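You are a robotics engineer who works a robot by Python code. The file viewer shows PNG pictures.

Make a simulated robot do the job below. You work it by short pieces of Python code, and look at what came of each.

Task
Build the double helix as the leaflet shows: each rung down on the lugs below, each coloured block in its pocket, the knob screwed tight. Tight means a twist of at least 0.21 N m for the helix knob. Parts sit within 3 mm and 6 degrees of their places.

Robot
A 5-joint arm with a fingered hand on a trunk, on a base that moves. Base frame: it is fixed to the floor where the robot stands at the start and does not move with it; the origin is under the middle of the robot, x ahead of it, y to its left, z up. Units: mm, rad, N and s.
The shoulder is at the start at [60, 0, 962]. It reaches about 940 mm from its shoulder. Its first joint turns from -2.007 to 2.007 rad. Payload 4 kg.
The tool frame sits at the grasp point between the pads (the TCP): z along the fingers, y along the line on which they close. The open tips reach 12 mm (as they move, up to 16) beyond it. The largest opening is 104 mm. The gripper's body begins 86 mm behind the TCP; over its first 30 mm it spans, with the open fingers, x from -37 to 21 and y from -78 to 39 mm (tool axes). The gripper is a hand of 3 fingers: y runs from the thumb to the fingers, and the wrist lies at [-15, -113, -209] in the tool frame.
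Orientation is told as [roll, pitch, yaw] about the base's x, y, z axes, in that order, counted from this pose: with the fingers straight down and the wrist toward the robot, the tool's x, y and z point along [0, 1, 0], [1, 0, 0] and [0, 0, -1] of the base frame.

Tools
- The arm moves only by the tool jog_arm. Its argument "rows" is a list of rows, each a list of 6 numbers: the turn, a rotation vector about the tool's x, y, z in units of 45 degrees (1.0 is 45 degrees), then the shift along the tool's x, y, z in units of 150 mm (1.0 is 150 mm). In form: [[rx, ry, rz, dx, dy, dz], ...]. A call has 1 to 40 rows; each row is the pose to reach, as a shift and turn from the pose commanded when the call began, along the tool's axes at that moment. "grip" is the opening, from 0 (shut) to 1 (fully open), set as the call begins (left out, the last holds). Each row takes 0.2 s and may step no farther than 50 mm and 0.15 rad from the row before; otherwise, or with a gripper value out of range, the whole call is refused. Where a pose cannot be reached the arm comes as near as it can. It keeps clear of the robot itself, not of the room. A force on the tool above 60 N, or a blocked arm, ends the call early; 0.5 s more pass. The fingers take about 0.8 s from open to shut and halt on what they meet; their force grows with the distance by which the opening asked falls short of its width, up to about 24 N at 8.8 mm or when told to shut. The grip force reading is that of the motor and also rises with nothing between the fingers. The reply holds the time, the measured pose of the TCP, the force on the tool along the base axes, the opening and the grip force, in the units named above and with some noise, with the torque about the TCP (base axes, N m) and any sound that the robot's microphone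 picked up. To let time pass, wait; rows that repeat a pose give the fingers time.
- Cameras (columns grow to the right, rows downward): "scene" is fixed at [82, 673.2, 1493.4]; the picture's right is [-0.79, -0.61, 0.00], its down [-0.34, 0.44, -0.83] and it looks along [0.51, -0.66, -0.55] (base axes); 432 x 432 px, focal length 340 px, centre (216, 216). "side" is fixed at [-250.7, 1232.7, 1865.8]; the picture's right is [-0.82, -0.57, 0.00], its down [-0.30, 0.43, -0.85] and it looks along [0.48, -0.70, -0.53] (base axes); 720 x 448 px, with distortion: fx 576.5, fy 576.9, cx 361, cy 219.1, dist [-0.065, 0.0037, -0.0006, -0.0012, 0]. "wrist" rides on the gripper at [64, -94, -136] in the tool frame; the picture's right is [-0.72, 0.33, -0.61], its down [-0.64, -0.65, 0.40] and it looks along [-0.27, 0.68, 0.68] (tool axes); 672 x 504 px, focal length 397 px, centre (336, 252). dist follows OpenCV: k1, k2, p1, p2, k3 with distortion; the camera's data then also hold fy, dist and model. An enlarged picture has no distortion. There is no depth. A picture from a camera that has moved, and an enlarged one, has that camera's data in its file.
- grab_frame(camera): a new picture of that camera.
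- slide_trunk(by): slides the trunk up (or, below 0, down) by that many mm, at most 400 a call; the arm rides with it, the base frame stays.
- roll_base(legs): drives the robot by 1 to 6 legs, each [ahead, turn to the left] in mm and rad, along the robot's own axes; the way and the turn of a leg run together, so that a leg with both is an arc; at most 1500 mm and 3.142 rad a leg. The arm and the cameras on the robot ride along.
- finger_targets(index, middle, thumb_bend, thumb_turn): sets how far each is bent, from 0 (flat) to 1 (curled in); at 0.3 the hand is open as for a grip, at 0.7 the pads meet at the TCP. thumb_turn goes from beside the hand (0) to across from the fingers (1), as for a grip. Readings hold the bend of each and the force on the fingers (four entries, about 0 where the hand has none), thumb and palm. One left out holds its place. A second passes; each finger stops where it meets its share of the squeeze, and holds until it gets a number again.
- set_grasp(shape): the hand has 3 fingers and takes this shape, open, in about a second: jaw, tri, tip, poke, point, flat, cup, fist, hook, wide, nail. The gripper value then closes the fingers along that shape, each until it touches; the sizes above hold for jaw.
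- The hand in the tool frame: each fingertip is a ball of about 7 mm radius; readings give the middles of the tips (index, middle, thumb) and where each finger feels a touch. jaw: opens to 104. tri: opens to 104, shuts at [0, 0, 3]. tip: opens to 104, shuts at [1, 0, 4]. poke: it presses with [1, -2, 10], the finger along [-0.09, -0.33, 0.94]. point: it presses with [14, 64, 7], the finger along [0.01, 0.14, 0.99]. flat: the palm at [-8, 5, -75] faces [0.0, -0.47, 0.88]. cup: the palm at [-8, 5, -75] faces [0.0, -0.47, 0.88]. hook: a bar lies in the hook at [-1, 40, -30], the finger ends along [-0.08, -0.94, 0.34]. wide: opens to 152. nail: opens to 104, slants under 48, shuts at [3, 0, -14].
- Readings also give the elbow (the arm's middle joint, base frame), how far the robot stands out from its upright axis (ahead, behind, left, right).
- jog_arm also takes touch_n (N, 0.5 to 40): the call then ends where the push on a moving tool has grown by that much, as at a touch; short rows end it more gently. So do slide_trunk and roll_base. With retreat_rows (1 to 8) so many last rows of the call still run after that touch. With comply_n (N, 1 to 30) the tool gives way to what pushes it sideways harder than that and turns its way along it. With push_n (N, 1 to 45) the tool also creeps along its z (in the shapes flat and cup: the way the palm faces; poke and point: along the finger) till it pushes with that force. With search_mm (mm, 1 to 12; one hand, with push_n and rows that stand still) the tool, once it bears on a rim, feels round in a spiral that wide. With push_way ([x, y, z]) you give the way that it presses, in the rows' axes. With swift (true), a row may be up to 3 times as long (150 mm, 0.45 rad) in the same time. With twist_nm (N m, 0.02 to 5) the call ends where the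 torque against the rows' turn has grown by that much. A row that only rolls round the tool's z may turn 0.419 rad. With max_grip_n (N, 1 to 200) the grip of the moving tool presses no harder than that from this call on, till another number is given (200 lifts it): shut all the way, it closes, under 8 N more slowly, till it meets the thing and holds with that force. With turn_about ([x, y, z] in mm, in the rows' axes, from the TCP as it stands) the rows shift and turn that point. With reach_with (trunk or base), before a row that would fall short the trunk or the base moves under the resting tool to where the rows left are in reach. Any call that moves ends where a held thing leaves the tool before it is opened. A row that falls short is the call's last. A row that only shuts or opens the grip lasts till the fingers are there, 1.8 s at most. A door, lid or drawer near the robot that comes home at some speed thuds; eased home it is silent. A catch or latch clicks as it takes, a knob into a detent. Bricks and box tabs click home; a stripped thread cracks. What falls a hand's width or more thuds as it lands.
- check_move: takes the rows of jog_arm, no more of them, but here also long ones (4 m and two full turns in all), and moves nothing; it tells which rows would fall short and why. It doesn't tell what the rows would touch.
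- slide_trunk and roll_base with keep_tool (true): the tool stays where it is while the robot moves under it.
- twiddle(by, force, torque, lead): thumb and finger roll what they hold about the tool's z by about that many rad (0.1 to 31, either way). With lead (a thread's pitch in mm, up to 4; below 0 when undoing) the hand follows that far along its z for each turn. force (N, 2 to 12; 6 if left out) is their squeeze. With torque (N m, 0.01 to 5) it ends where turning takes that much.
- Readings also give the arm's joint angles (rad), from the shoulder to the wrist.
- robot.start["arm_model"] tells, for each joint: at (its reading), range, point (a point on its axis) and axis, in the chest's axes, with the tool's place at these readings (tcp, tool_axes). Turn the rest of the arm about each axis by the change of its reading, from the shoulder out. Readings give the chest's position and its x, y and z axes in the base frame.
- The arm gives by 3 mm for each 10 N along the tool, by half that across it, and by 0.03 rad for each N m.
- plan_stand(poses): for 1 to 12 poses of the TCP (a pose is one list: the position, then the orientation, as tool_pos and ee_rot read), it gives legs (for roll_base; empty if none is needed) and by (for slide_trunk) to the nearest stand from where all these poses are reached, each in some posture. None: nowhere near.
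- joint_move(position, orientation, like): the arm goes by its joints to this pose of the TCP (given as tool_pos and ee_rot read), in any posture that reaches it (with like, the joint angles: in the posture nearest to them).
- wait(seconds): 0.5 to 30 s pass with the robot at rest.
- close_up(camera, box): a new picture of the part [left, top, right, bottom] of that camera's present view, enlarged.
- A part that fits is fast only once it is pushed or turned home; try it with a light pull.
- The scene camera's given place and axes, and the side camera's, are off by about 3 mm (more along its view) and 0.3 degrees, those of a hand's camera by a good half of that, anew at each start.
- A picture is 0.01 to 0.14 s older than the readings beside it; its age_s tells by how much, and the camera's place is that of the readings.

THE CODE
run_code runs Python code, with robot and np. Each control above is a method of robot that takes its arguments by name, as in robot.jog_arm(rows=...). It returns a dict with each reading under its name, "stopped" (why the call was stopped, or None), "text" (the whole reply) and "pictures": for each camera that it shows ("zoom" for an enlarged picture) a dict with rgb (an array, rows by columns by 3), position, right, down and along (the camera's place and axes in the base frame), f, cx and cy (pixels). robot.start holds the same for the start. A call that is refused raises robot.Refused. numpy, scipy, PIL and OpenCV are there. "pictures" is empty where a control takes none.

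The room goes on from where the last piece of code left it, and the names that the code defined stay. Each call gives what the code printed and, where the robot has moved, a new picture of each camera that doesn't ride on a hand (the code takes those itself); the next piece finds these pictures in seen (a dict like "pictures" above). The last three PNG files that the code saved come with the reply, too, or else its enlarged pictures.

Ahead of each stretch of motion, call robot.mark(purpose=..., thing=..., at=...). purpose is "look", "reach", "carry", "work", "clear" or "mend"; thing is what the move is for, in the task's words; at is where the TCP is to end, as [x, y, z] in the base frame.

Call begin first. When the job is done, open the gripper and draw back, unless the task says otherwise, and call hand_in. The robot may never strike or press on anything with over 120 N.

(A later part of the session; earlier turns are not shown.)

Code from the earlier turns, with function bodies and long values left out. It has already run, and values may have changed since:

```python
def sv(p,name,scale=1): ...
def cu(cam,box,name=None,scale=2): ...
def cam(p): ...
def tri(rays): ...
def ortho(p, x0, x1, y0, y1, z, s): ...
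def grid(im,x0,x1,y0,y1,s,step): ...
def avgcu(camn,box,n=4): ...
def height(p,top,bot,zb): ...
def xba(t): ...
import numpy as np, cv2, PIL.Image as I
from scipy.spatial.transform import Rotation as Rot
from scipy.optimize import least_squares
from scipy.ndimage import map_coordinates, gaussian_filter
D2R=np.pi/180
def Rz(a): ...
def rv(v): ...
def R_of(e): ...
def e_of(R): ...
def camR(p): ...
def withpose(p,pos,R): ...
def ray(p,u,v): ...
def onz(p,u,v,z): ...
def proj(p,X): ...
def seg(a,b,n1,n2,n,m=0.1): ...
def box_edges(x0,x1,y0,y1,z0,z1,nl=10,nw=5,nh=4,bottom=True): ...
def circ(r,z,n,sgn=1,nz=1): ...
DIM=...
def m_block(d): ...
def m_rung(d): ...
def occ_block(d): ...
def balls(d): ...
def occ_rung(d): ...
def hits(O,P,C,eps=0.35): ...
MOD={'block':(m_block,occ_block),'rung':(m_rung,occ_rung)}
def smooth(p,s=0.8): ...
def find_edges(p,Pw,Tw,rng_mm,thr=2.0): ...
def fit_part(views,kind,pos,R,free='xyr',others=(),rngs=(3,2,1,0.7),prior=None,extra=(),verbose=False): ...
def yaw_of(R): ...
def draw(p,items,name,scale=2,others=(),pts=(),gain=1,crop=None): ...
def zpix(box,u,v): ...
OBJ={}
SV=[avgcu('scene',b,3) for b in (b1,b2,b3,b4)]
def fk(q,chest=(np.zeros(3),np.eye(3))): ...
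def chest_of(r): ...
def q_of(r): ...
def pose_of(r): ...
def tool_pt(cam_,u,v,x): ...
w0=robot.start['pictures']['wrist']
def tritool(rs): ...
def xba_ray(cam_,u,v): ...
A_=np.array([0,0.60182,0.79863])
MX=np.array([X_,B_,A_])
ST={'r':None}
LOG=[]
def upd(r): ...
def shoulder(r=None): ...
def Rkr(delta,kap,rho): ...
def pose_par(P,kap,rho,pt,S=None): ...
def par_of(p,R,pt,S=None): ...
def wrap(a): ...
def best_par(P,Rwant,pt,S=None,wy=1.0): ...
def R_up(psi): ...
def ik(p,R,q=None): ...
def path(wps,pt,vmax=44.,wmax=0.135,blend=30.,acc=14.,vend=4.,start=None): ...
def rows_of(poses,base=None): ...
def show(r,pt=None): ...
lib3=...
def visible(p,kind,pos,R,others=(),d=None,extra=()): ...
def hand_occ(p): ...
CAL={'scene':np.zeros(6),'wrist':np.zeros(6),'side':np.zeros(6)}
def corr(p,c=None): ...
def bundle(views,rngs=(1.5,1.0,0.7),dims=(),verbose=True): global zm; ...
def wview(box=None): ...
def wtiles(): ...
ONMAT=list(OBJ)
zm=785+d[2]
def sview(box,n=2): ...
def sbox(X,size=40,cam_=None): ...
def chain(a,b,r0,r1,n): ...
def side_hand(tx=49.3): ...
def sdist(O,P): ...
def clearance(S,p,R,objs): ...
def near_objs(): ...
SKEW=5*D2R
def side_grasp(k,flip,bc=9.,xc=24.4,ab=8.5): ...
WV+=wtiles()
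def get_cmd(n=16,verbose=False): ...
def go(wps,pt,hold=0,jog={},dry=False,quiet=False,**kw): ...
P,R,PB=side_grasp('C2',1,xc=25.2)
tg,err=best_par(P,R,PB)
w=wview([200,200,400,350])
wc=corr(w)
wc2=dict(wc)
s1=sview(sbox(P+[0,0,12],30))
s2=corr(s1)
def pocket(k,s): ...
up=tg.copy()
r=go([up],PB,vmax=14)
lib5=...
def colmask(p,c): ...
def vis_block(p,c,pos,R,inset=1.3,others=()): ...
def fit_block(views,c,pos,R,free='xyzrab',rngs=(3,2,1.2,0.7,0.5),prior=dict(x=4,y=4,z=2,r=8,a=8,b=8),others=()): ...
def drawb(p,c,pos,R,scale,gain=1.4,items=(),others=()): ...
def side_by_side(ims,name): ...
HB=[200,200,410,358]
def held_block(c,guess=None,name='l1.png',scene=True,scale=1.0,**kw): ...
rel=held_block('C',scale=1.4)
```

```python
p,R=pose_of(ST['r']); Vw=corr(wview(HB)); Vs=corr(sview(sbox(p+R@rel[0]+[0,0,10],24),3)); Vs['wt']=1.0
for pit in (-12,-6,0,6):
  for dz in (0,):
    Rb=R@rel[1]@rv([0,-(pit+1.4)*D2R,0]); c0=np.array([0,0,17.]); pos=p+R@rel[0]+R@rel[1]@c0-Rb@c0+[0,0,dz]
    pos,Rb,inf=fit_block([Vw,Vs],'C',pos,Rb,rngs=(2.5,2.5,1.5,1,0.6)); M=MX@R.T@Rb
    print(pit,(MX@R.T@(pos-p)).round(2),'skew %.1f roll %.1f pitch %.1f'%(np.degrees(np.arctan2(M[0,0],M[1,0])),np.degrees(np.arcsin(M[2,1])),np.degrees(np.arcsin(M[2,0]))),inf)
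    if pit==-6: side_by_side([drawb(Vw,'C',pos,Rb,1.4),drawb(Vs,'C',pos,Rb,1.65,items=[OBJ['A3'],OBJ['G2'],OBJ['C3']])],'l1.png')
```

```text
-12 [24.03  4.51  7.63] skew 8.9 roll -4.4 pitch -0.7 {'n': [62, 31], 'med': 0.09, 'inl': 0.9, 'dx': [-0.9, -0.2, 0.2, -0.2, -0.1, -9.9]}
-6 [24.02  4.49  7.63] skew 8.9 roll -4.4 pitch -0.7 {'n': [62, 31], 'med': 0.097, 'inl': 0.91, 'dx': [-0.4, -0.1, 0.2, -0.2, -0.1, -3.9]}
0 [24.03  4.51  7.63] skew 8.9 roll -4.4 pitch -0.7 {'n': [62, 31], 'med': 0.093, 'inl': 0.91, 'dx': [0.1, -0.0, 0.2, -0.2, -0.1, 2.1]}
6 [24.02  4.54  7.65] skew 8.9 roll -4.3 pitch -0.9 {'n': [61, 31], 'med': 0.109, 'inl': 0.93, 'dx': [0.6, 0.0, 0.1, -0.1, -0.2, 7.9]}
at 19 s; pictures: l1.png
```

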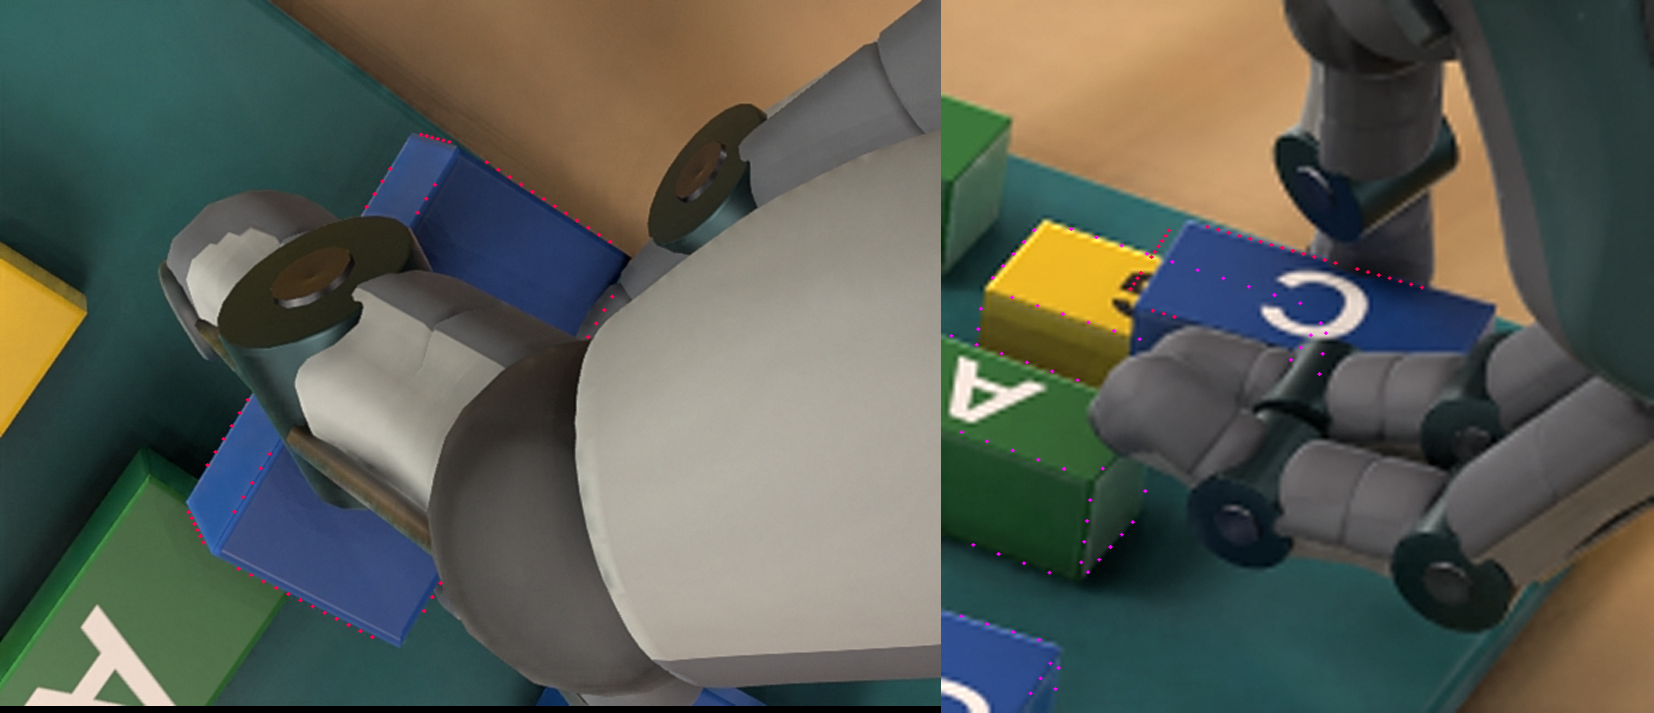

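```python
def localize(views,keys=None,rngs=(2.5,1.5,0.8,0.6),verbose=True,extra=()):
    """shift and turn of the true hand camera against its reading, from the parts at rest"""
    keys=keys or ONMAT; x=np.zeros(6); c=np.array(views[0]['tool'][0])
    for p in views: smooth(p)
    def cx(p,x):
        q=corr(p); Rr=rv(x[3:]*D2R); return withpose(q,c+Rr@(q['position']-c)+x[:3],Rr@camR(q))
    for rg in rngs:
        obs=[]
        for p in views:
            pc=cx(p,x)
            for k in keys:
                kind,pos,R=OBJ[k]; E,ok=visible(pc,kind,pos,R,[OBJ[j] for j in ONMAT if j!=k],extra=extra); E=E[ok]
                if len(E)<4: continue
                Pw=E[:,:3]@R.T+pos; q,n,ok,w,ppm=find_edges(pc,Pw,E[:,3:6]@R.T,rg); obs.append((p,Pw[ok],q[ok],n[ok],w[ok]/ppm))
        def res(x):
            cs={id(p):cx(p,x) for p in views}
            return np.concatenate([((proj(cs[id(p)],P)-q)*n).sum(1)*w for p,P,q,n,w in obs]+[x*0.3/np.array([1,1,0.7,.15,.15,.15])])
        x=least_squares(res,x,loss='cauchy',f_scale=max(0.15,rg*0.3)).x
    r=res(x)
    if verbose: print('true - read',x.round(2),'n',len(r),'med',np.median(np.abs(r)).round(3))
    return x,[cx(p,x) for p in views]
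T4=wtiles(); x,_=localize(T4)
for i in range(3): localize(WV[4*i:4*i+4],keys=[k for k in ONMAT if k!='G2'])
w=wview(); draw(corr(w),[OBJ[k] for k in ONMAT],'l1.png',2);
```

```text
true - read [-1.25 -0.59  0.77 -0.02  0.04 -0.03] n 187 med 0.071
true - read [ 0.68 -0.29 -0.01 -0.03  0.11 -0.11] n 175 med 0.084
true - read [-0.36  0.32  0.31 -0.09 -0.02  0.1 ] n 171 med 0.083
true - read [ 0.03 -0.   -0.14 -0.05 -0.01 -0.01] n 152 med 0.072
at 19 s; pictures: l1.png
```

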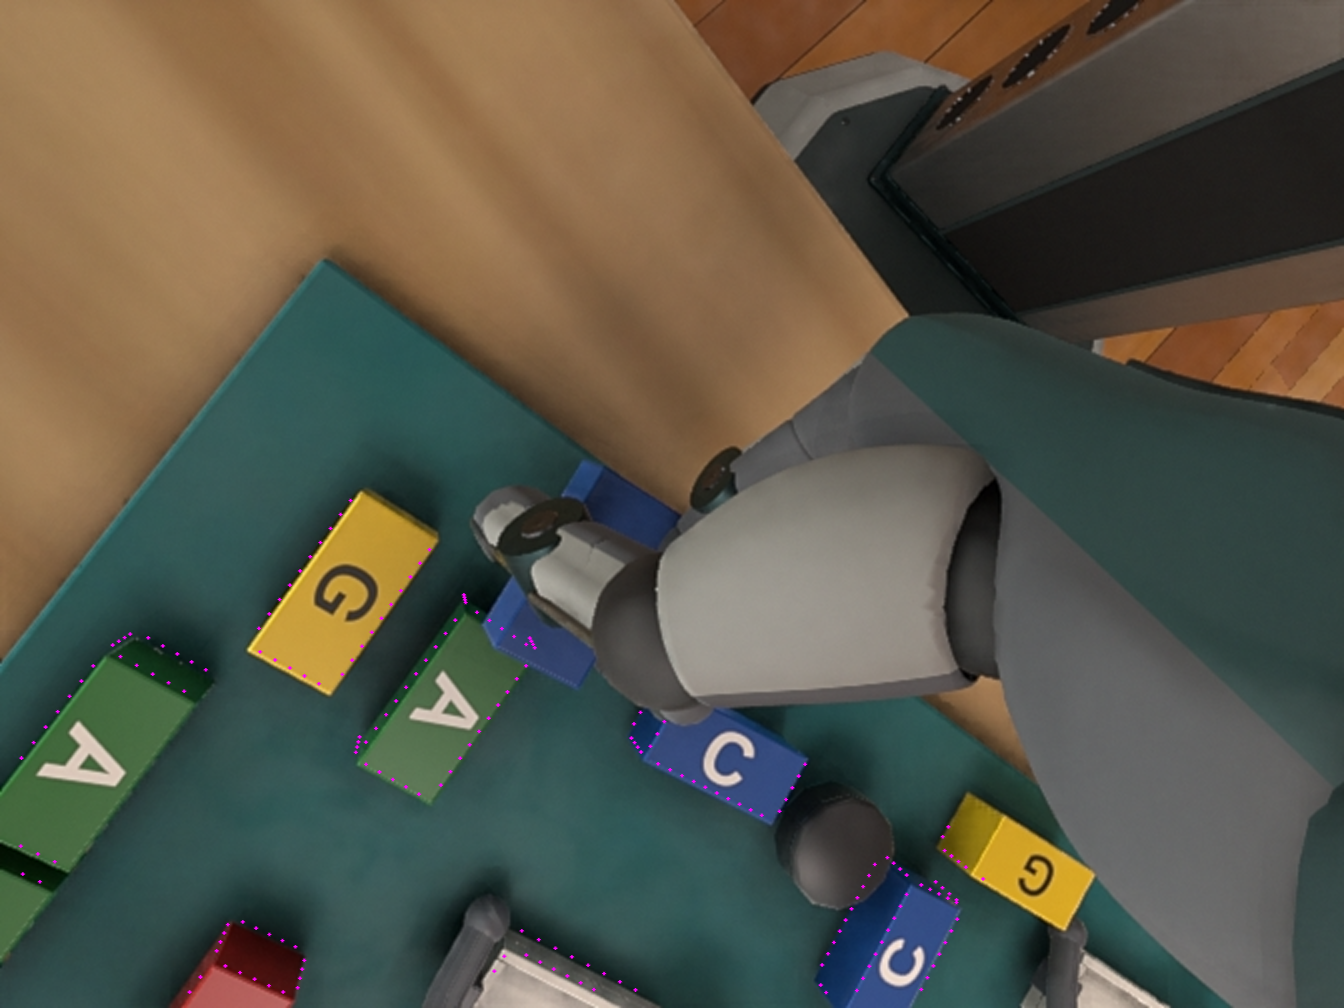

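```python
rel=held_block('C',scene=False,name=None)
def place_par(k,s,rel,h,off=(0,0),wy=30.):
    o=OBJ[k]; Rb=o[2]@Rz(0 if s>0 else np.pi); P=pocket(k,s)+Rb@np.array([off[0],off[1],h])
    f=lambda x:(lambda E:np.r_[E[2,:2],wy*np.arctan2(E[1,0],E[0,0])])(Rb.T@pose_par(P,x[0],x[1],rel[0])[1]@rel[1])
    x0=par_of(P-Rb@rel[1].T@rel[0],Rb@rel[1].T,rel[0])[3:]; sl=least_squares(f,x0)
    return np.r_[P,sl.x],np.degrees(sl.fun/[1,1,wy])
hv,e=place_par('R1',-1,rel,6+9); print(hv,e)
for h in (15,2):
    t_,_=place_par('R1',-1,rel,h); p,R,_=pose_par(t_[:3],t_[3],t_[4],rel[0]); print(h,clearance(side_hand(39.5),p,R,near_objs()))
cur=par_of(*ST['cmd'],rel[0]); a=cur.copy(); a[2]=zm+62; b=hv.copy(); b[2]=zm+62
r=go([a,b,hv],rel[0],blend=[30,30])
T4=wtiles(); w=wview(); draw(corr(w),[OBJ[k] for k in ONMAT],'l2.png',2);
rel=held_block('C',rel,scene=False,scale=1.4)
```

```text
in hand xba [23.9   4.62  8.67] skew 9.1 roll -4.6 pitch -1.4 {'n': [61], 'med': 0.02, 'inl': 1.0, 'dx': [3.5, -0.0, -1.2, 4.2, 4.6, -1.4]}
[ 4.62886867e+02 -2.03057868e+01  8.08095536e+02 -8.28032234e-02
  1.55464268e+00] [ 5.45801899e-01 -9.68292338e-02  5.65597693e-05]
15 {'R1': (12.7, 40), 'G4': (22.1, 11), 'R2': (45.7, 40)}
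2 {'R1': (0.7, 40), 'G4': (11.7, 13), 'C4': (37.9, 18)}
t 22.7 tcp [438.9 -12.4 819.2] F [0.6, 0.5, 0.3] pt [461.3 -19.5 808.5] ff [3.5, 0.1, 0.0, 0.1, 3.3, 0.0] tips [[6.0, -1.2, -3.4], [-9.8, 1.1, -7.9], [39.2, 6.5, -5.9]] | stopped: None | ['touch: [[13.8, 10.8, -14.7], -, [33.6, -1.3, -12.3]]', "joints allow a turn about the tool's z of: [0.175, -0.175]"]
   off aim [-1.57  0.77  0.42] meas-cmd [-1.48  0.23  0.49] joints [-0.2 -3.1  2.4  3.4  0.8] last dq [ -2.  45.  20. -65.  -5.]
in hand xba [25.35  6.99  9.96] skew 9.1 roll -3.6 pitch -1.2 {'n': [61], 'med': 0.026, 'inl': 1.0, 'dx': [1.3, -2.5, -1.4, -0.1, -1.0, 0.2]}
at 23 s; pictures: scene, side, l2.png, l1.png
```

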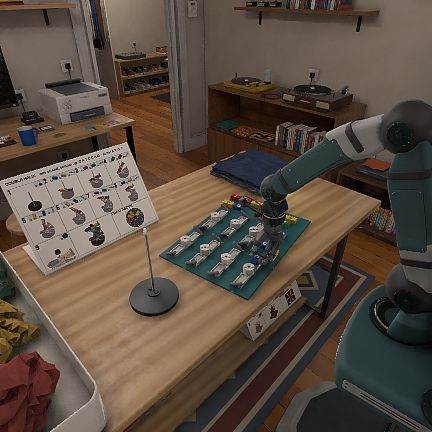

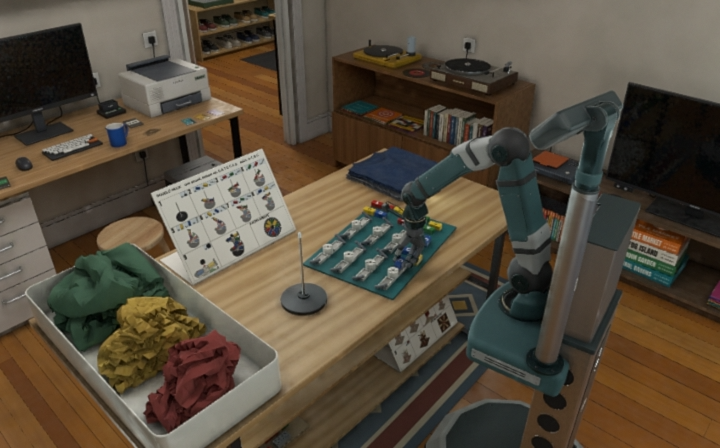

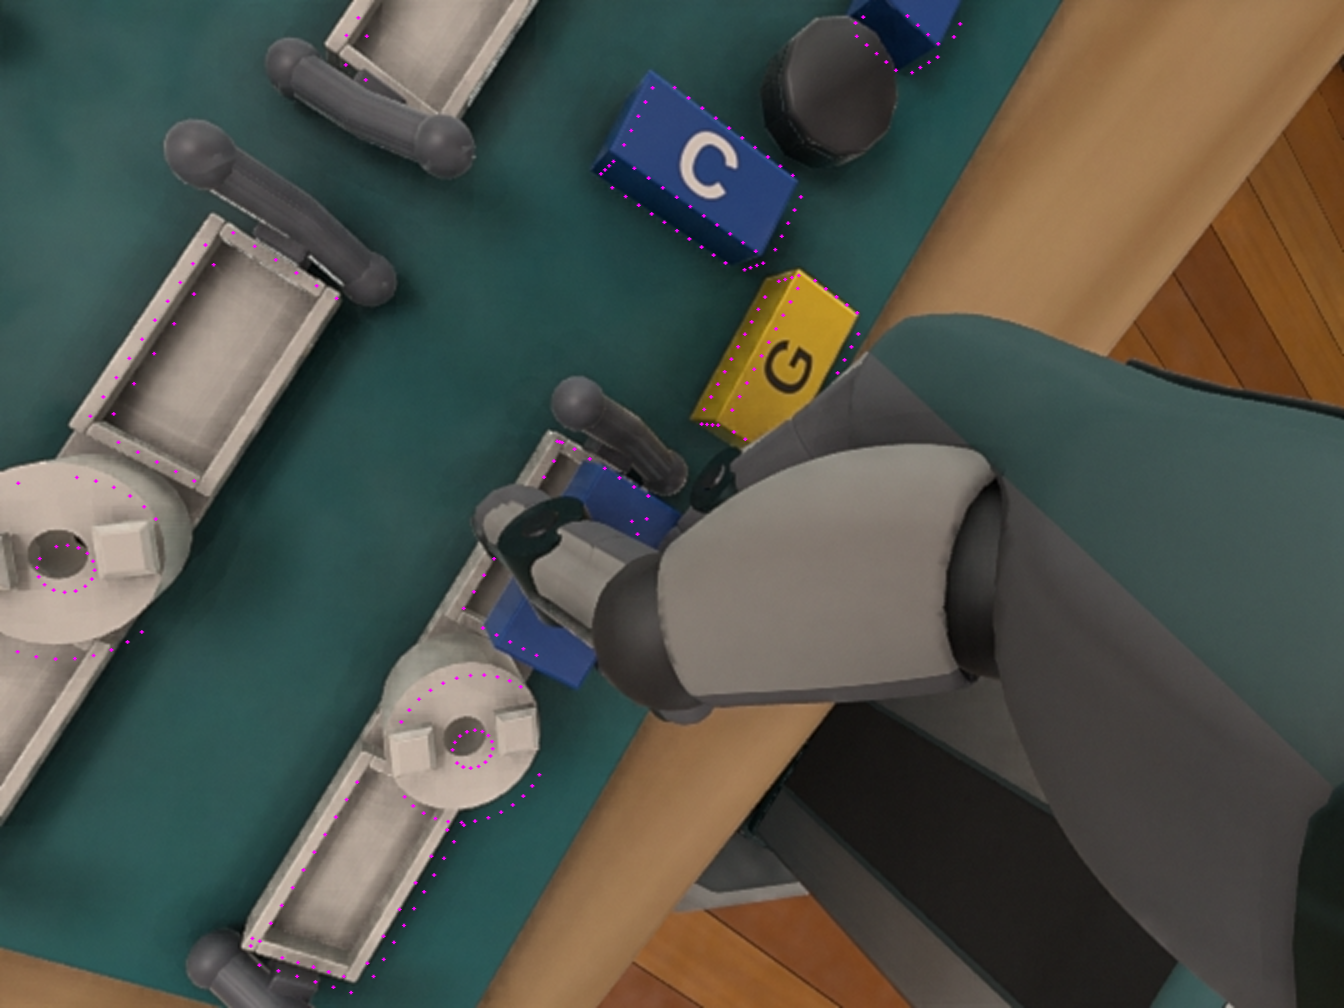

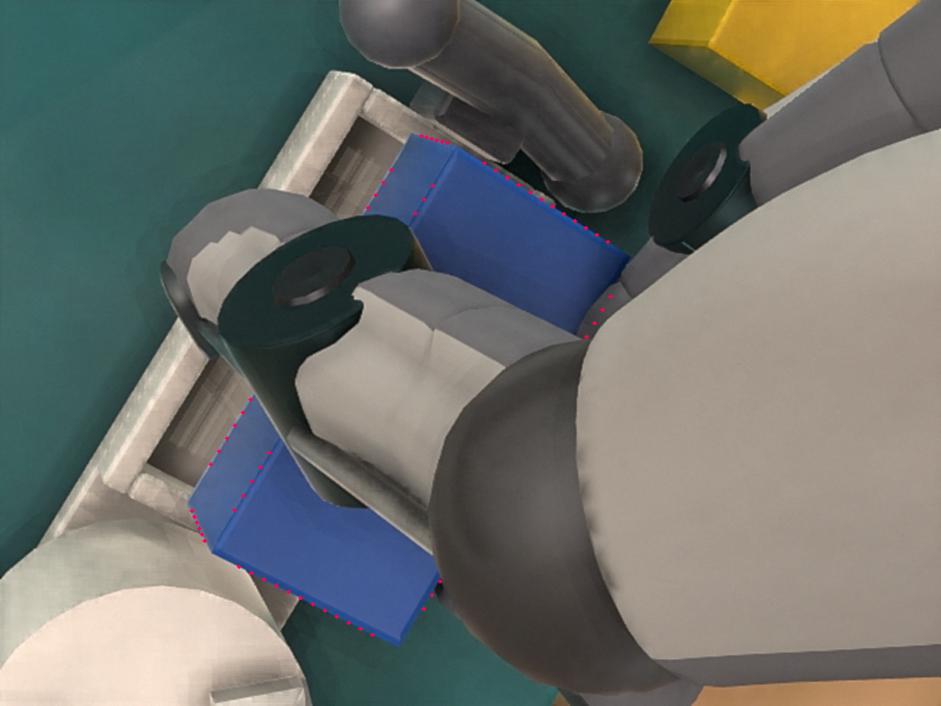

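```python
for p in [WV[0],WV[4],WV[8],Vw,T4[0]]:
    pos,Rc=p['_raw'] if '_raw' in p else (np.array(p['position']),camR(p)); tp,R=p['tool']
    Rrel=R.T@Rc
    if p is WV[0]: Rref=Rrel
    L=[l for l in LOG if l['t']==p['pid']][0]; fp,fR=fk(q_of(L),chest_of(L))
    print(p['pid'],'cam in read tool',(R.T@(pos-tp)).round(2),(Rot.from_matrix(Rref.T@Rrel).as_rotvec()*1000).round(1),' cam in fk tool',(fR.T@(pos-fp)).round(2),(Rot.from_matrix(Rref.T@fR.T@Rc).as_rotvec()*1000).round(1))
```

```text
7.8 cam in read tool [  62.86  -95.86 -134.49] [0. 0. 0.]  cam in fk tool [  64.36  -94.23 -134.46] [ 1.1  0.7 -0.6]
9.3 cam in read tool [  63.29  -93.4  -135.11] [0.3 0.2 2.7]  cam in fk tool [  63.31  -93.16 -135.31] [-0.1 -0.1  2.8]
15.2 cam in read tool [  62.83  -94.3  -136.1 ] [ 2.7  1.9 -0.5]  cam in fk tool [  63.08  -93.39 -135.63] [1.8 1.7 0.9]
19.0 cam in read tool [  63.31  -95.48 -135.23] [-0.4 -1.5 -0.1]  cam in fk tool [  61.84  -93.9  -134.18] [ 0.8  0.  -0.6]
22.7 cam in read tool [  64.59  -93.19 -135.66] [ 2.4 -2.6  1.4]  cam in fk tool [  64.53  -93.26 -134.61] [ 1.2 -0.7  0.8]
at 23 s; pictures: none, as the robot has not moved
```

```python
allw=[WV[0],WV[4],WV[8],Vw,T4[0]]
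def given(p): return p.get('_given') or (p['_raw'] if '_raw' in p else (np.array(p['position']),camR(p)))
H0p=np.mean([p['tool'][1].T@(given(p)[0]-p['tool'][0]) for p in allw+[dict(w0,tool=pose_of(robot.start))]],0)
H0R=Rot.from_matrix([p['tool'][1].T@given(p)[1] for p in allw+[dict(w0,tool=pose_of(robot.start))]]).mean().as_matrix(); print(H0p)
def fuse(p):
    g=given(p); p['_given']=g; tp,R=p['tool']
    p['_raw']=((g[0]+tp+R@H0p)/2,Rot.from_matrix([g[1],R@H0R]).mean().as_matrix()); return p
_wview=wview
def wview(box=None): return fuse(_wview(box))
def tool_from(pc):
    c=CAL['wrist']; Hp=H0p+H0R@c[:3]; HR=H0R@rv(c[3:]*D2R); R=camR(pc)@HR.T; return np.array(pc['position'])-R@Hp,R
for p in WV+T4: fuse(p)
WV+=T4
exec(lib3[lib3.index('def bundle'):lib3.index('def wview')].replace('[.2,.2,.2,.04,.04,.04]','[.6,.6,.6,.08,.08,.08]'))
bundle(SV+WV,rngs=(3,2,1.2,0.7,0.6))
bundle(SV+WV,rngs=(0.6,0.5),dims=('L','W','H','pw','r0','r1','ph','hr','hh','hole','wall'))
for i in range(4):
    V=WV[4*i:4*i+4]; x,pcs=localize(V,keys=[k for k in ONMAT if k!='G2'],verbose=False); tp,R=tool_from(pcs[0])
    L=[l for l in LOG if l['t']==V[0]['pid']][0]; fp,fR=fk(q_of(L),chest_of(L))
    print(V[0]['pid'],'true-fused',x[:3].round(2),'true-read',(tp-V[0]['tool'][0]).round(2),'true-fk',(tp-fp).round(2))
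print('true-cmd',(tp-ST['cmd'][0]).round(2),(Rot.from_matrix(R@ST['cmd'][1].T).as_rotvec()*1000).round(1))
```

```text
[  63.51486221  -94.43047419 -135.34622022]
zm 786.52 +- 1.55 {'scene': [-0.17, -0.5, -0.16, -0.14, -0.11, 0.15], 'wrist': [-0.31, 0.33, 0.44, 0.06, 0.03, 0.03]} sd [1.43 1.36 1.15 0.04 0.07 0.06 0.58 0.4  1.48 0.08 0.08 0.09] {}
per pose [[0.23, 0.21, 0.22, -0.06, 0.0, 0.09], [-0.38, -0.25, 0.01, 0.03, 0.01, -0.05], [-0.23, 0.0, 0.39, 0.03, -0.03, 0.02], [0.3, 0.12, -0.59, 0.02, 0.03, -0.05]]
[('scene', 869, 0.051), ('scene', 682, 0.08), ('scene', 428, 0.028), ('scene', 564, 0.044), ('wrist', 108, 0.055), ('wrist', 76, 0.044), ('wrist', 78, 0.051), ('wrist', 106, 0.056), ('wrist', 10, 0.31), ('wrist', 134, 0.033), ('wrist', 47, 0.115), ('wrist', 62, 0.115), ('wrist', 105, 0.076), ('wrist', 81, 0.159)]
zm 786.51 +- 1.66 {'scene': [0.16, -0.19, -0.97, -0.11, -0.14, 0.19], 'wrist': [-0.32, 0.14, 0.11, 0.01, 0.05, 0.03]} sd [1.45 1.42 2.64 0.04 0.07 0.06 0.58 0.41 1.5  0.08 0.07 0.08] {'L': np.float64(42.17), 'W': np.float64(20.02), 'H': np.float64(17.14), 'pw': np.float64(13.41), 'r0': np.float64(17.2), 'r1': np.float64(65.85), 'ph': np.float64(10.48), 'hr': np.float64(15.98), 'hh': np.float64(27.69), 'hole': np.float64(4.16), 'wall': np.float64(2.95)}
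per pose [[0.27, 0.23, 0.06, -0.04, -0.0, 0.09], [-0.38, -0.24, -0.03, 0.03, 0.01, -0.06], [-0.18, 0.04, 0.39, 0.02, -0.01, -0.01], [0.21, 0.01, -0.41, 0.0, 0.01, -0.02]]
[('scene', 870, 0.054), ('scene', 681, 0.078), ('scene', 429, 0.033), ('scene', 565, 0.046), ('wrist', 109, 0.049), ('wrist', 76, 0.048), ('wrist', 78, 0.036), ('wrist', 106, 0.062), ('wrist', 10, 0.253), ('wrist', 133, 0.063), ('wrist', 47, 0.093), ('wrist', 62, 0.069), ('wrist', 105, 0.069), ('wrist', 82, 0.076)]
7.8 true-fused [-0.1  -0.39 -0.03] true-read [-0.97 -0.82  0.08] true-fk [ 0.46  0.78 -0.93]
9.3 true-fused [-0.01  0.59  0.04] true-read [ 0.29  0.48 -0.36] true-fk [ 0.52  0.51 -0.34]
15.2 true-fused [ 0.09  0.1  -0.45] true-read [-0.42  0.5  -0.18] true-fk [-0.69  0.28 -1.1 ]
22.7 true-fused [-0.05 -0.1   0.48] true-read [ 0.65 -0.72  0.07] true-fk [ 0.24 -0.04 -0.54]
true-cmd [-0.8  -0.47  0.61] [-0.4  1.7 -0.5]
at 23 s; pictures: none, as the robot has not moved
```

```python
lib6=r'''
BODY=[(790,415),(865,355),(905,318),(960,312),(1130,360),(1344,410),(1344,1008),(1250,1008),(1080,850),(1020,760),(995,680)]
POLY={'shut':np.array([(472,520),(485,492),(515,484),(545,497),(575,495),(590,520),(655,548),(680,520),(690,480),(720,448),(745,448)]+BODY+[(930,695),(715,708),(700,724),(665,718),(610,685),(592,650),(540,618),(505,565),(480,545)],np.float32)/2,
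'open':np.array([(452,465),(470,432),(505,427),(535,443),(575,442),(582,465),(650,500),(720,455)]+BODY+[(728,672),(712,715),(680,725),(648,705),(620,684),(593,655),(578,590),(520,570),(490,515),(462,495)],np.float32)/2}
MASK={}
for k_,P_ in POLY.items():
    m=np.zeros((504,672),np.uint8); cv2.fillPoly(m,[P_.round().astype(np.int32)],1); MASK[k_]=cv2.dilate(m,np.ones((9,9),np.uint8))>0
def visible(p,kind,pos,R,others=(),d=None,extra=()):
    d=d or DIM; E=MOD[kind][0](d); C=np.array(p['position']); Cl=R.T@(C-pos)
    v=Cl-E[:,:3]; v/=np.linalg.norm(v,axis=1,keepdims=True)
    f1=(v*E[:,6:9]).sum(1); f2=(v*E[:,9:12]).sum(1)
    ok=((f1>0.12)|(f2>0.12))&~(((f1>0.01)&(f1<0.1))|((f2>0.01)&(f2<0.1)))
    if p.get('cam')=='wrist': ok&=~((E[:,11]<-0.5)&(f1<0.25))
    ok&=~hits(MOD[kind][1](d),E[:,:3],Cl)
    Pw=E[:,:3]@R.T+pos
    uv=proj(p,Pw); H,W=p['rgb'].shape[:2]
    ok&=(uv[:,0]>6)&(uv[:,0]<W-6)&(uv[:,1]>6)&(uv[:,1]<H-6)&((Pw-C)@np.array(p['along'])>20)
    if not ok.any(): return E,ok
    for k2,p2,R2 in others:
        if np.linalg.norm(p2-pos)<140: ok&=~hits(MOD[k2][1](d),(Pw-p2)@R2,R2.T@(C-p2),-0.3)
    if p.get('mask') in MASK:
        u=np.clip(336+396.7*(uv[:,0]-p['cx'])/p['f'],0,671).astype(int); w=np.clip(252+396.7*(uv[:,1]-p['cy'])/p['f'],0,503).astype(int); ok&=~MASK[p['mask']][w,u]
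    elif 'tool' in p: ok&=~hits(hand_occ(p),Pw,C)
    if len(extra): ok&=~hits(extra,Pw,C)
    return E,ok
def wview(box=None):
    p=fuse(_wview(box))
    if ST['r']['shape']=='fingers':
        x=p['tips'][2][0]; p['mask']='shut' if 37<x<42.5 else 'open' if 47<x<51.5 else None
    return p
def rel_cam(w,pos,Rb): tp,R=tool_from(w); return R.T@(pos-tp),R.T@Rb
def blocks_in(k): return [('block',pocket(k,s),OBJ[k][2]) for s in FILL.get(k,{})]
def measure_place(k,s,c,rel,name='l1.png',rr=(2.5,1.5,0.8,0.5),br=(1.5,1,0.6,0.5)):
    w=corr(wview(HB)); V=[w,corr(wview([60,240,412,504]))]; tp,R=tool_from(w)
    pos,Rb,inf=fit_block([w],c,tp+R@rel[0],R@rel[1],rngs=br,prior=dict(x=2,y=2,z=0.7,r=4,a=3,b=3)); rel=rel_cam(w,pos,Rb)
    o=OBJ[k]; oth=[('block',pos,Rb)]+blocks_in(k)
    rp,rR,ri=fit_part(V,'rung',o[1],o[2],free='xyzr',others=oth,rngs=rr,prior=dict(z=0.5))
    Rk=rR@Rz(0 if s>0 else np.pi); e=Rk.T@(pos-rp)-[41.55,0,5]; E=Rk.T@Rb
    ang=np.degrees([np.arctan2(E[1,0],E[0,0]),np.arcsin(E[2,1]),np.arcsin(E[2,0])]); M=MX@rel[1]
    print('block in pocket frame: along %.2f across %.2f up %.2f yaw %.1f roll %.1f pitch %.1f'%(*e,*ang),'| hand',(MX@rel[0]).round(1),np.degrees([np.arctan2(M[0,0],M[1,0]),np.arcsin(M[2,1]),np.arcsin(M[2,0])]).round(1),inf['n'],inf['med'],'| rung',ri)
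    if name: side_by_side([drawb(w,c,pos,Rb,1.2,gain=1.15,items=[('rung',rp,rR)]),draw(V[1],[('rung',rp,rR)],None,1.2,others=oth)],name)
    return dict(rel=rel,e=e,ang=ang,Rk=Rk,rung=(rp,rR),tool=(tp,R),k=k,s=s)
def corrected(m,h,off=(0,0),tilt=True,wy=30.):
    """command that brings the block's bottom centre h over the pocket's floor, from the commanded pose and the seen error"""
    Cp,CR=ST['cmd']; rel=m['rel']; Rk=m['Rk']; P=Cp+CR@rel[0]+Rk@(np.array([off[0],off[1],h])-m['e'])
    dR=m['tool'][1]@CR.T; x0=par_of(Cp,CR,rel[0])[3:]
    f=lambda x:(lambda E:np.r_[E[2,:2],wy*np.arctan2(E[1,0],E[0,0]),(0.0 if tilt else 100)*(x[0]-x0[0])])(Rk.T@dR@pose_par(P,x[0],x[1],rel[0])[1]@rel[1])
    sl=least_squares(f,x0); return np.r_[P,sl.x]
'''
open('lib6.py','w').write(lib6); exec(lib6); FILL={}
e1=MX.T@np.array([np.sin(9*D2R),np.cos(9*D2R),0]); rel=(MX.T@np.array([24.6,5.8,9.3]),rel[1])
m=measure_place('R1',-1,'C',rel,br=(2.5,1.5,1,0.6,0.5)); rel=m['rel']
s1=corr(sview(sbox(pocket('R1',-1)+[0,0,10],26),3)); tp,R=m['tool']; I.fromarray(drawb(s1,'C',tp+R@rel[0],R@rel[1],2,items=[OBJ['R1']])).save('l2.png')
```

```text
block in pocket frame: along 0.56 across -3.04 up 15.39 yaw -0.1 roll -1.3 pitch 0.2 | hand [23.4  6.1 10.2] [ 9.1 -3.5 -1. ] [61] 0.027 | rung {'n': 107, 'med': 0.046, 'inl': 1.0, 'dx': array([ 0.19, -0.02, -0.28,  0.11])}
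at 23 s; pictures: l1.png, l2.png
```

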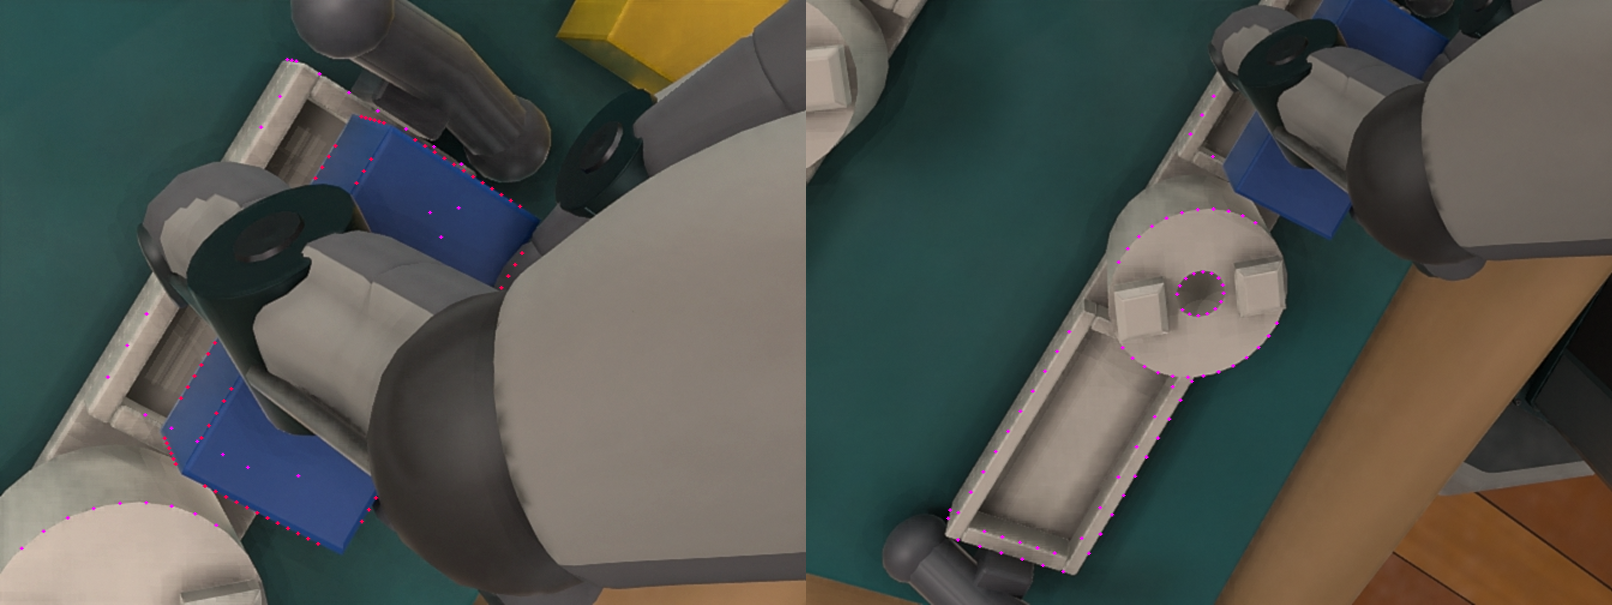

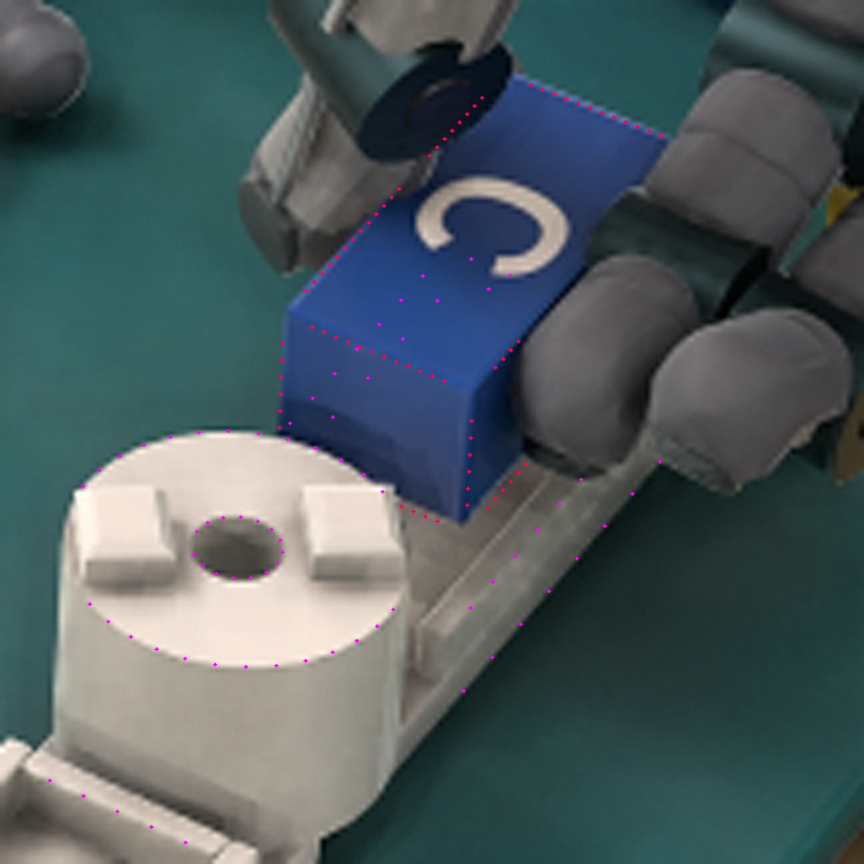

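```python
t_=corrected(m,7.5); via=t_.copy(); via[2]+=3
r=go([via,t_],m['rel'][0],blend=3,vmax=6,jog=dict(touch_n=2))
m=measure_place('R1',-1,'C',m['rel'])
s1=corr(sview(sbox(pocket('R1',-1)+[0,0,10],26),3)); tp,R=m['tool']; rel=m['rel']; I.fromarray(drawb(s1,'C',tp+R@rel[0],R@rel[1],2,items=[OBJ['R1']])).save('l2.png')
```

```text
t 23.5 tcp [442.9 -11.4 811.9] F [0.5, 0.0, -0.2] pt [464.7 -19.9 800.1] ff [3.4, 0.0, 0.1, 0.0, 3.1, 0.1] tips [[6.0, -1.2, -3.4], [-9.8, 1.1, -7.9], [39.2, 6.5, -5.9]] | stopped: None | ['touch: [[13.1, 10.8, -14.7], -, [33.9, -0.7, -12.5]]', "joints allow a turn about the tool's z of: [0.175, -0.175]"]
   off aim [-0.25  0.54  1.51] meas-cmd [-0.24  0.55  1.49] joints [-1.4 -2.2 -2.7  8.2  2.5] last dq [ -4.  16.  12. -50.   1.]
block in pocket frame: along -0.17 across 0.61 up 7.48 yaw 0.1 roll 1.3 pitch 0.2 | hand [23.6  6.  10.4] [ 9.2 -5.  -0.9] [61] 0.021 | rung {'n': 104, 'med': 0.049, 'inl': 0.92, 'dx': array([-0.22,  0.5 , -0.16,  0.07])}
at 23 s; pictures: scene, side, l1.png, l2.png
```

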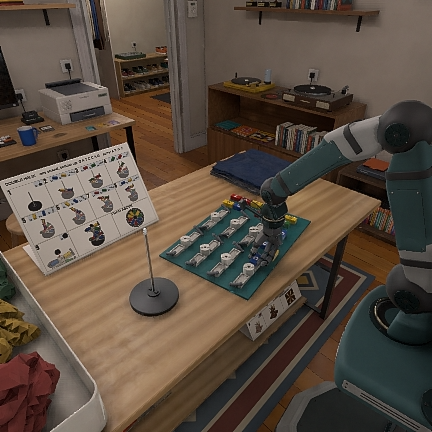

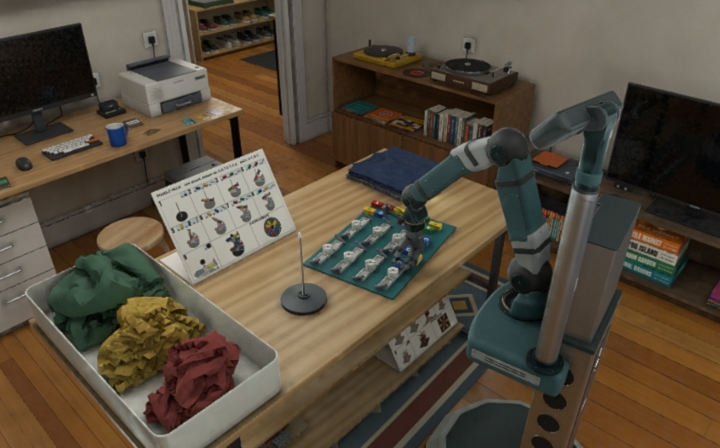

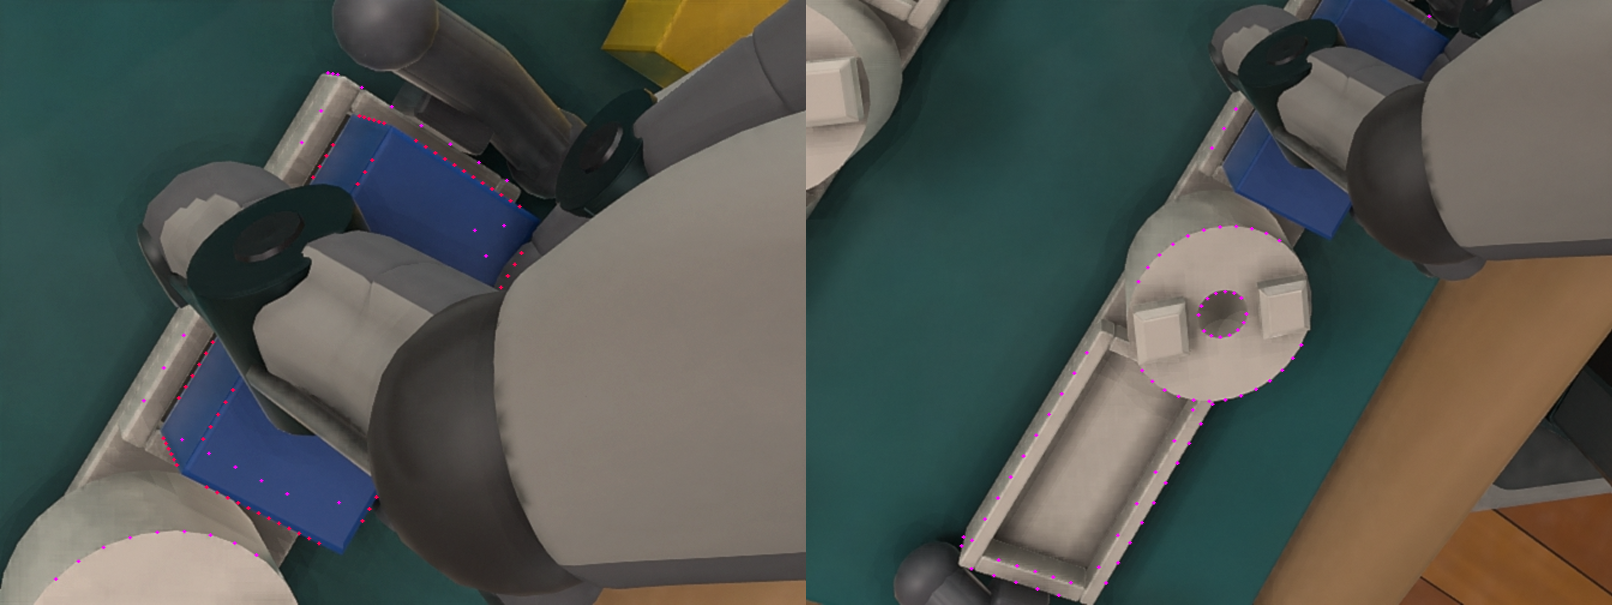

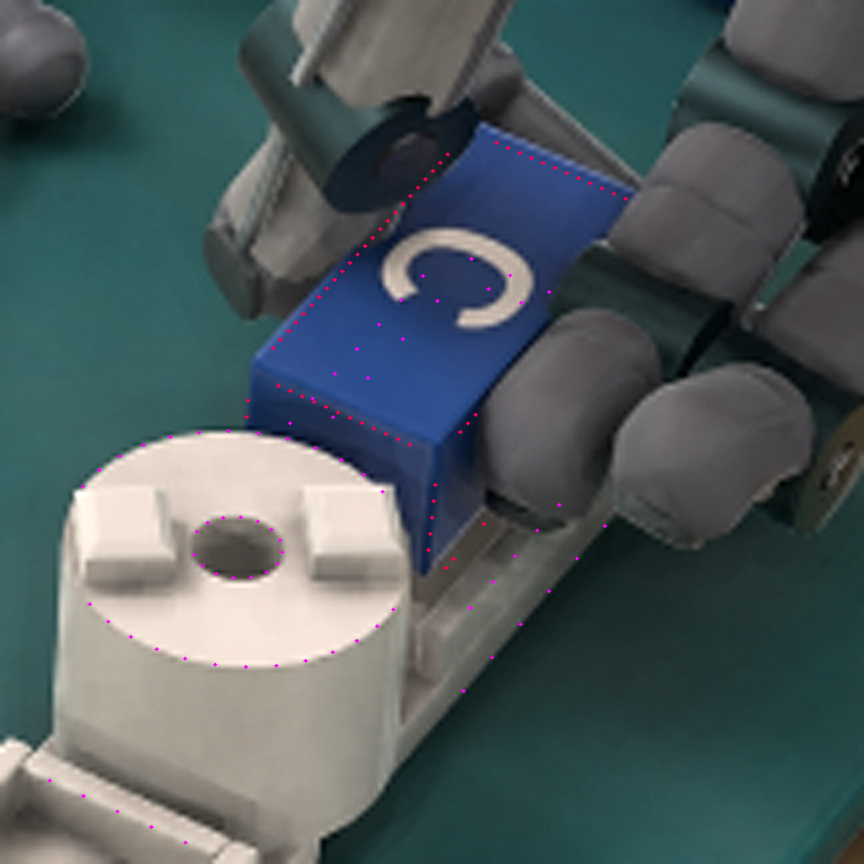

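```python
lib7=r'''
def measure_place(k,s,c,rel,name='l1.png',rr=(2.5,1.5,0.8,0.5),br=(1.5,1,0.6,0.5),scene=True):
    V=[corr(wview(HB)),corr(wview([60,240,412,504]))]; w=V[0]; tp,R=tool_from(w)
    pos,Rb,inf=fit_block([w],c,tp+R@rel[0],R@rel[1],rngs=br,prior=dict(x=2,y=2,z=0.7,r=4,a=3,b=3))
    d=w['position']-(pos+[0,0,14]); pos=pos+d/np.linalg.norm(d)*DEPTH_BIAS; rel=rel_cam(w,pos,Rb)
    o=OBJ[k]; oth=[('block',pos,Rb)]+blocks_in(k); ims=[]
    if scene:
        sv_=corr(sview(sbox(o[1]+[0,0,10],56),2)); p2,R2,i2=fit_part([sv_],'rung',o[1],o[2],others=oth+[OBJ[j] for j in ONMAT if j!=k],rngs=(2,1,0.6))
        if i2['n']>40 and i2['inl']>0.7: o[1],o[2]=p2,R2
        else: print('scene fit of the rung is weak',i2)
    rp,rR,ri=fit_part(V,'rung',o[1],o[2],free='xyzr',others=oth,rngs=rr,prior=dict(z=0.7))
    if scene:
        dR=o[2]@rR.T; V=[withpose(v,o[1]+dR@(v['position']-rp),dR@camR(v)) for v in V]; w=V[0]; rp,rR=o[1],o[2]; tp,R=tool_from(w)
        pos,Rb=tp+R@rel[0],R@rel[1]; s2=corr(sview(sbox(pos+[0,0,10],26),2))
        p3,R3,i3=fit_block([s2],c,pos,Rb,free='z',rngs=(2,1,0.6),others=[o]) if len(vis_block(s2,c,pos,Rb,2,[o]))>12 else (pos,Rb,None)
        print('scene: rung moved',i2['dx'],'block height vs wrist fit',i3)
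        ims=[drawb(s2,c,pos,Rb,1.17,gain=1.15,others=[o])]
    Rk=rR@Rz(0 if s>0 else np.pi); e=Rk.T@(pos-rp)-[41.55,0,4.5]; E=Rk.T@Rb
    ang=np.degrees([np.arctan2(E[1,0],E[0,0]),np.arcsin(E[2,1]),np.arcsin(E[2,0])]); M=MX@rel[1]
    print('block in pocket frame: along %.2f across %.2f up %.2f yaw %.1f roll %.1f pitch %.1f'%(*e,*ang),'| hand',(MX@rel[0]).round(1),np.degrees([np.arctan2(M[0,0],M[1,0]),np.arcsin(M[2,1]),np.arcsin(M[2,0])]).round(1),inf['n'],inf['med'],'| rung',ri)
    if name: side_by_side([drawb(w,c,pos,Rb,1,gain=1.15,items=[('rung',rp,rR)]),draw(V[1],[('rung',rp,rR)],None,1,others=[('block',pos,Rb)]+blocks_in(k))]+ims,name)
    return dict(rel=rel,e=e,ang=ang,Rk=Rk,rung=(rp,rR),tool=(tp,R),k=k,s=s)
def pocket(k,s):
    o=OBJ[k]; return o[1]+o[2]@np.array([s*41.55,0,4.5])
'''
open('lib7.py','w').write(lib7); exec(lib7); DEPTH_BIAS=1.0
m=measure_place('R1',-1,'C',m['rel'])
```

```text
scene: rung moved [-0.05  0.07 -0.09] block height vs wrist fit {'n': [60], 'med': 0.094, 'inl': 0.87, 'dx': [0.2]}
block in pocket frame: along -0.13 across 0.91 up 8.88 yaw 0.1 roll 1.3 pitch 0.1 | hand [23.9  6.   9.5] [ 9.2 -5.  -0.9] [61] 0.017 | rung {'n': 104, 'med': 0.048, 'inl': 0.92, 'dx': array([-0.17,  0.43, -0.16,  0.16])}
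at 23 s; pictures: l1.png
```

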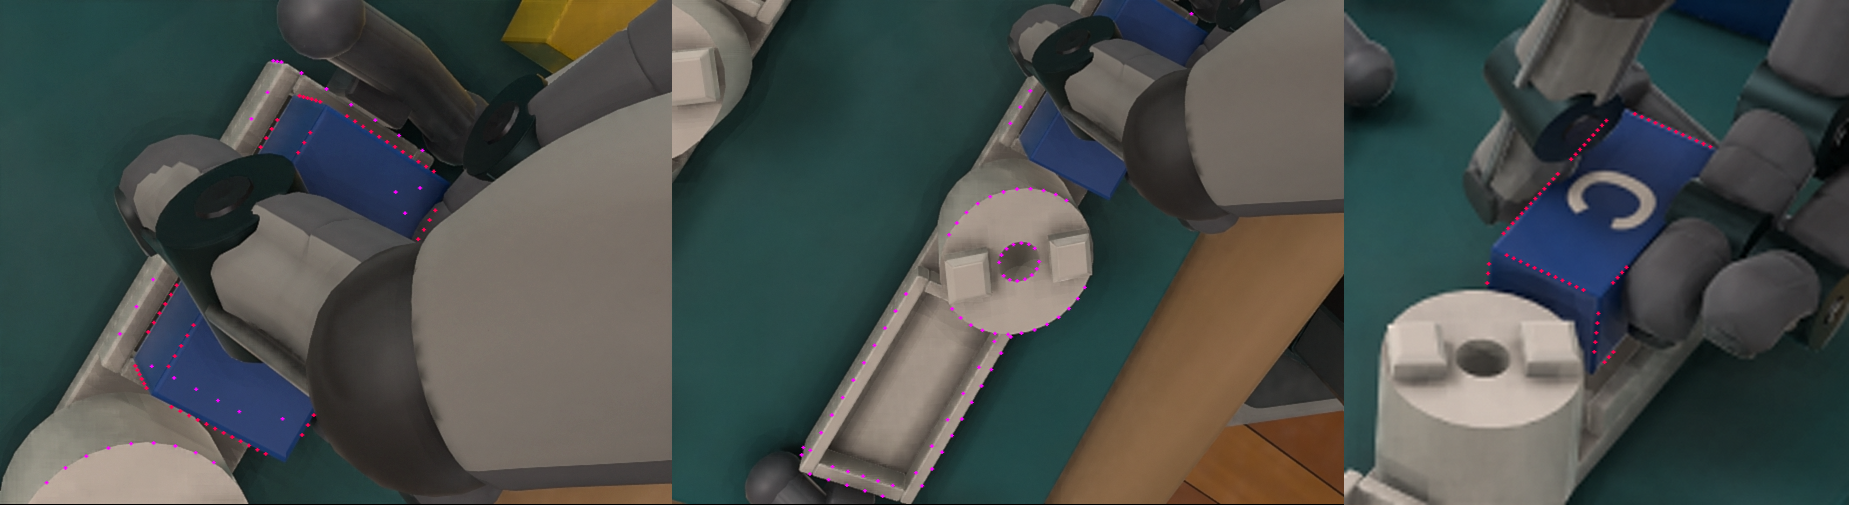

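```python
DEPTH_BIAS=1.2
via=corrected(m,7.3,tilt=False); t_=corrected(m,1.2,tilt=False)
r=go([via,t_],m['rel'][0],blend=0.8,vmax=2,vend=1.5,jog=dict(touch_n=1.5))
m=measure_place('R1',-1,'C',m['rel'])
```

```text
t 24.6 tcp [442.1 -12.6 802.7] F [0.3, 0.3, -0.1] pt [464.5 -21.1 791.6] ff [3.4, 0.0, 0.0, 0.1, 3.3, 0.0] tips [[6.0, -1.2, -3.4], [-9.8, 1.1, -7.9], [39.2, 6.5, -5.9]] | stopped: None | ['touch: [[12.6, 11.7, -15.4], -, [32.9, -0.9, -11.7]]', "joints allow a turn about the tool's z of: [0.175, -0.175]"]
   off aim [-0.14 -0.48 -0.03] meas-cmd [-0.08 -0.48 -0.11] joints [ 1.5  2.2 -3.1  4.7 -1.8] last dq [ -0.   8.   3. -11.   0.]
scene: rung moved [-0.04 -0.35 -0.  ] block height vs wrist fit {'n': [43], 'med': 0.149, 'inl': 0.68, 'dx': [-0.4]}
block in pocket frame: along 0.05 across -0.36 up 1.51 yaw 0.1 roll -2.0 pitch -0.0 | hand [23.1  6.1  9.2] [ 9.2 -1.7 -0.7] [61] 0.029 | rung {'n': 98, 'med': 0.055, 'inl': 0.93, 'dx': array([-0.37,  0.01, -0.39,  0.17])}
at 25 s; pictures: scene, side, l1.png
```

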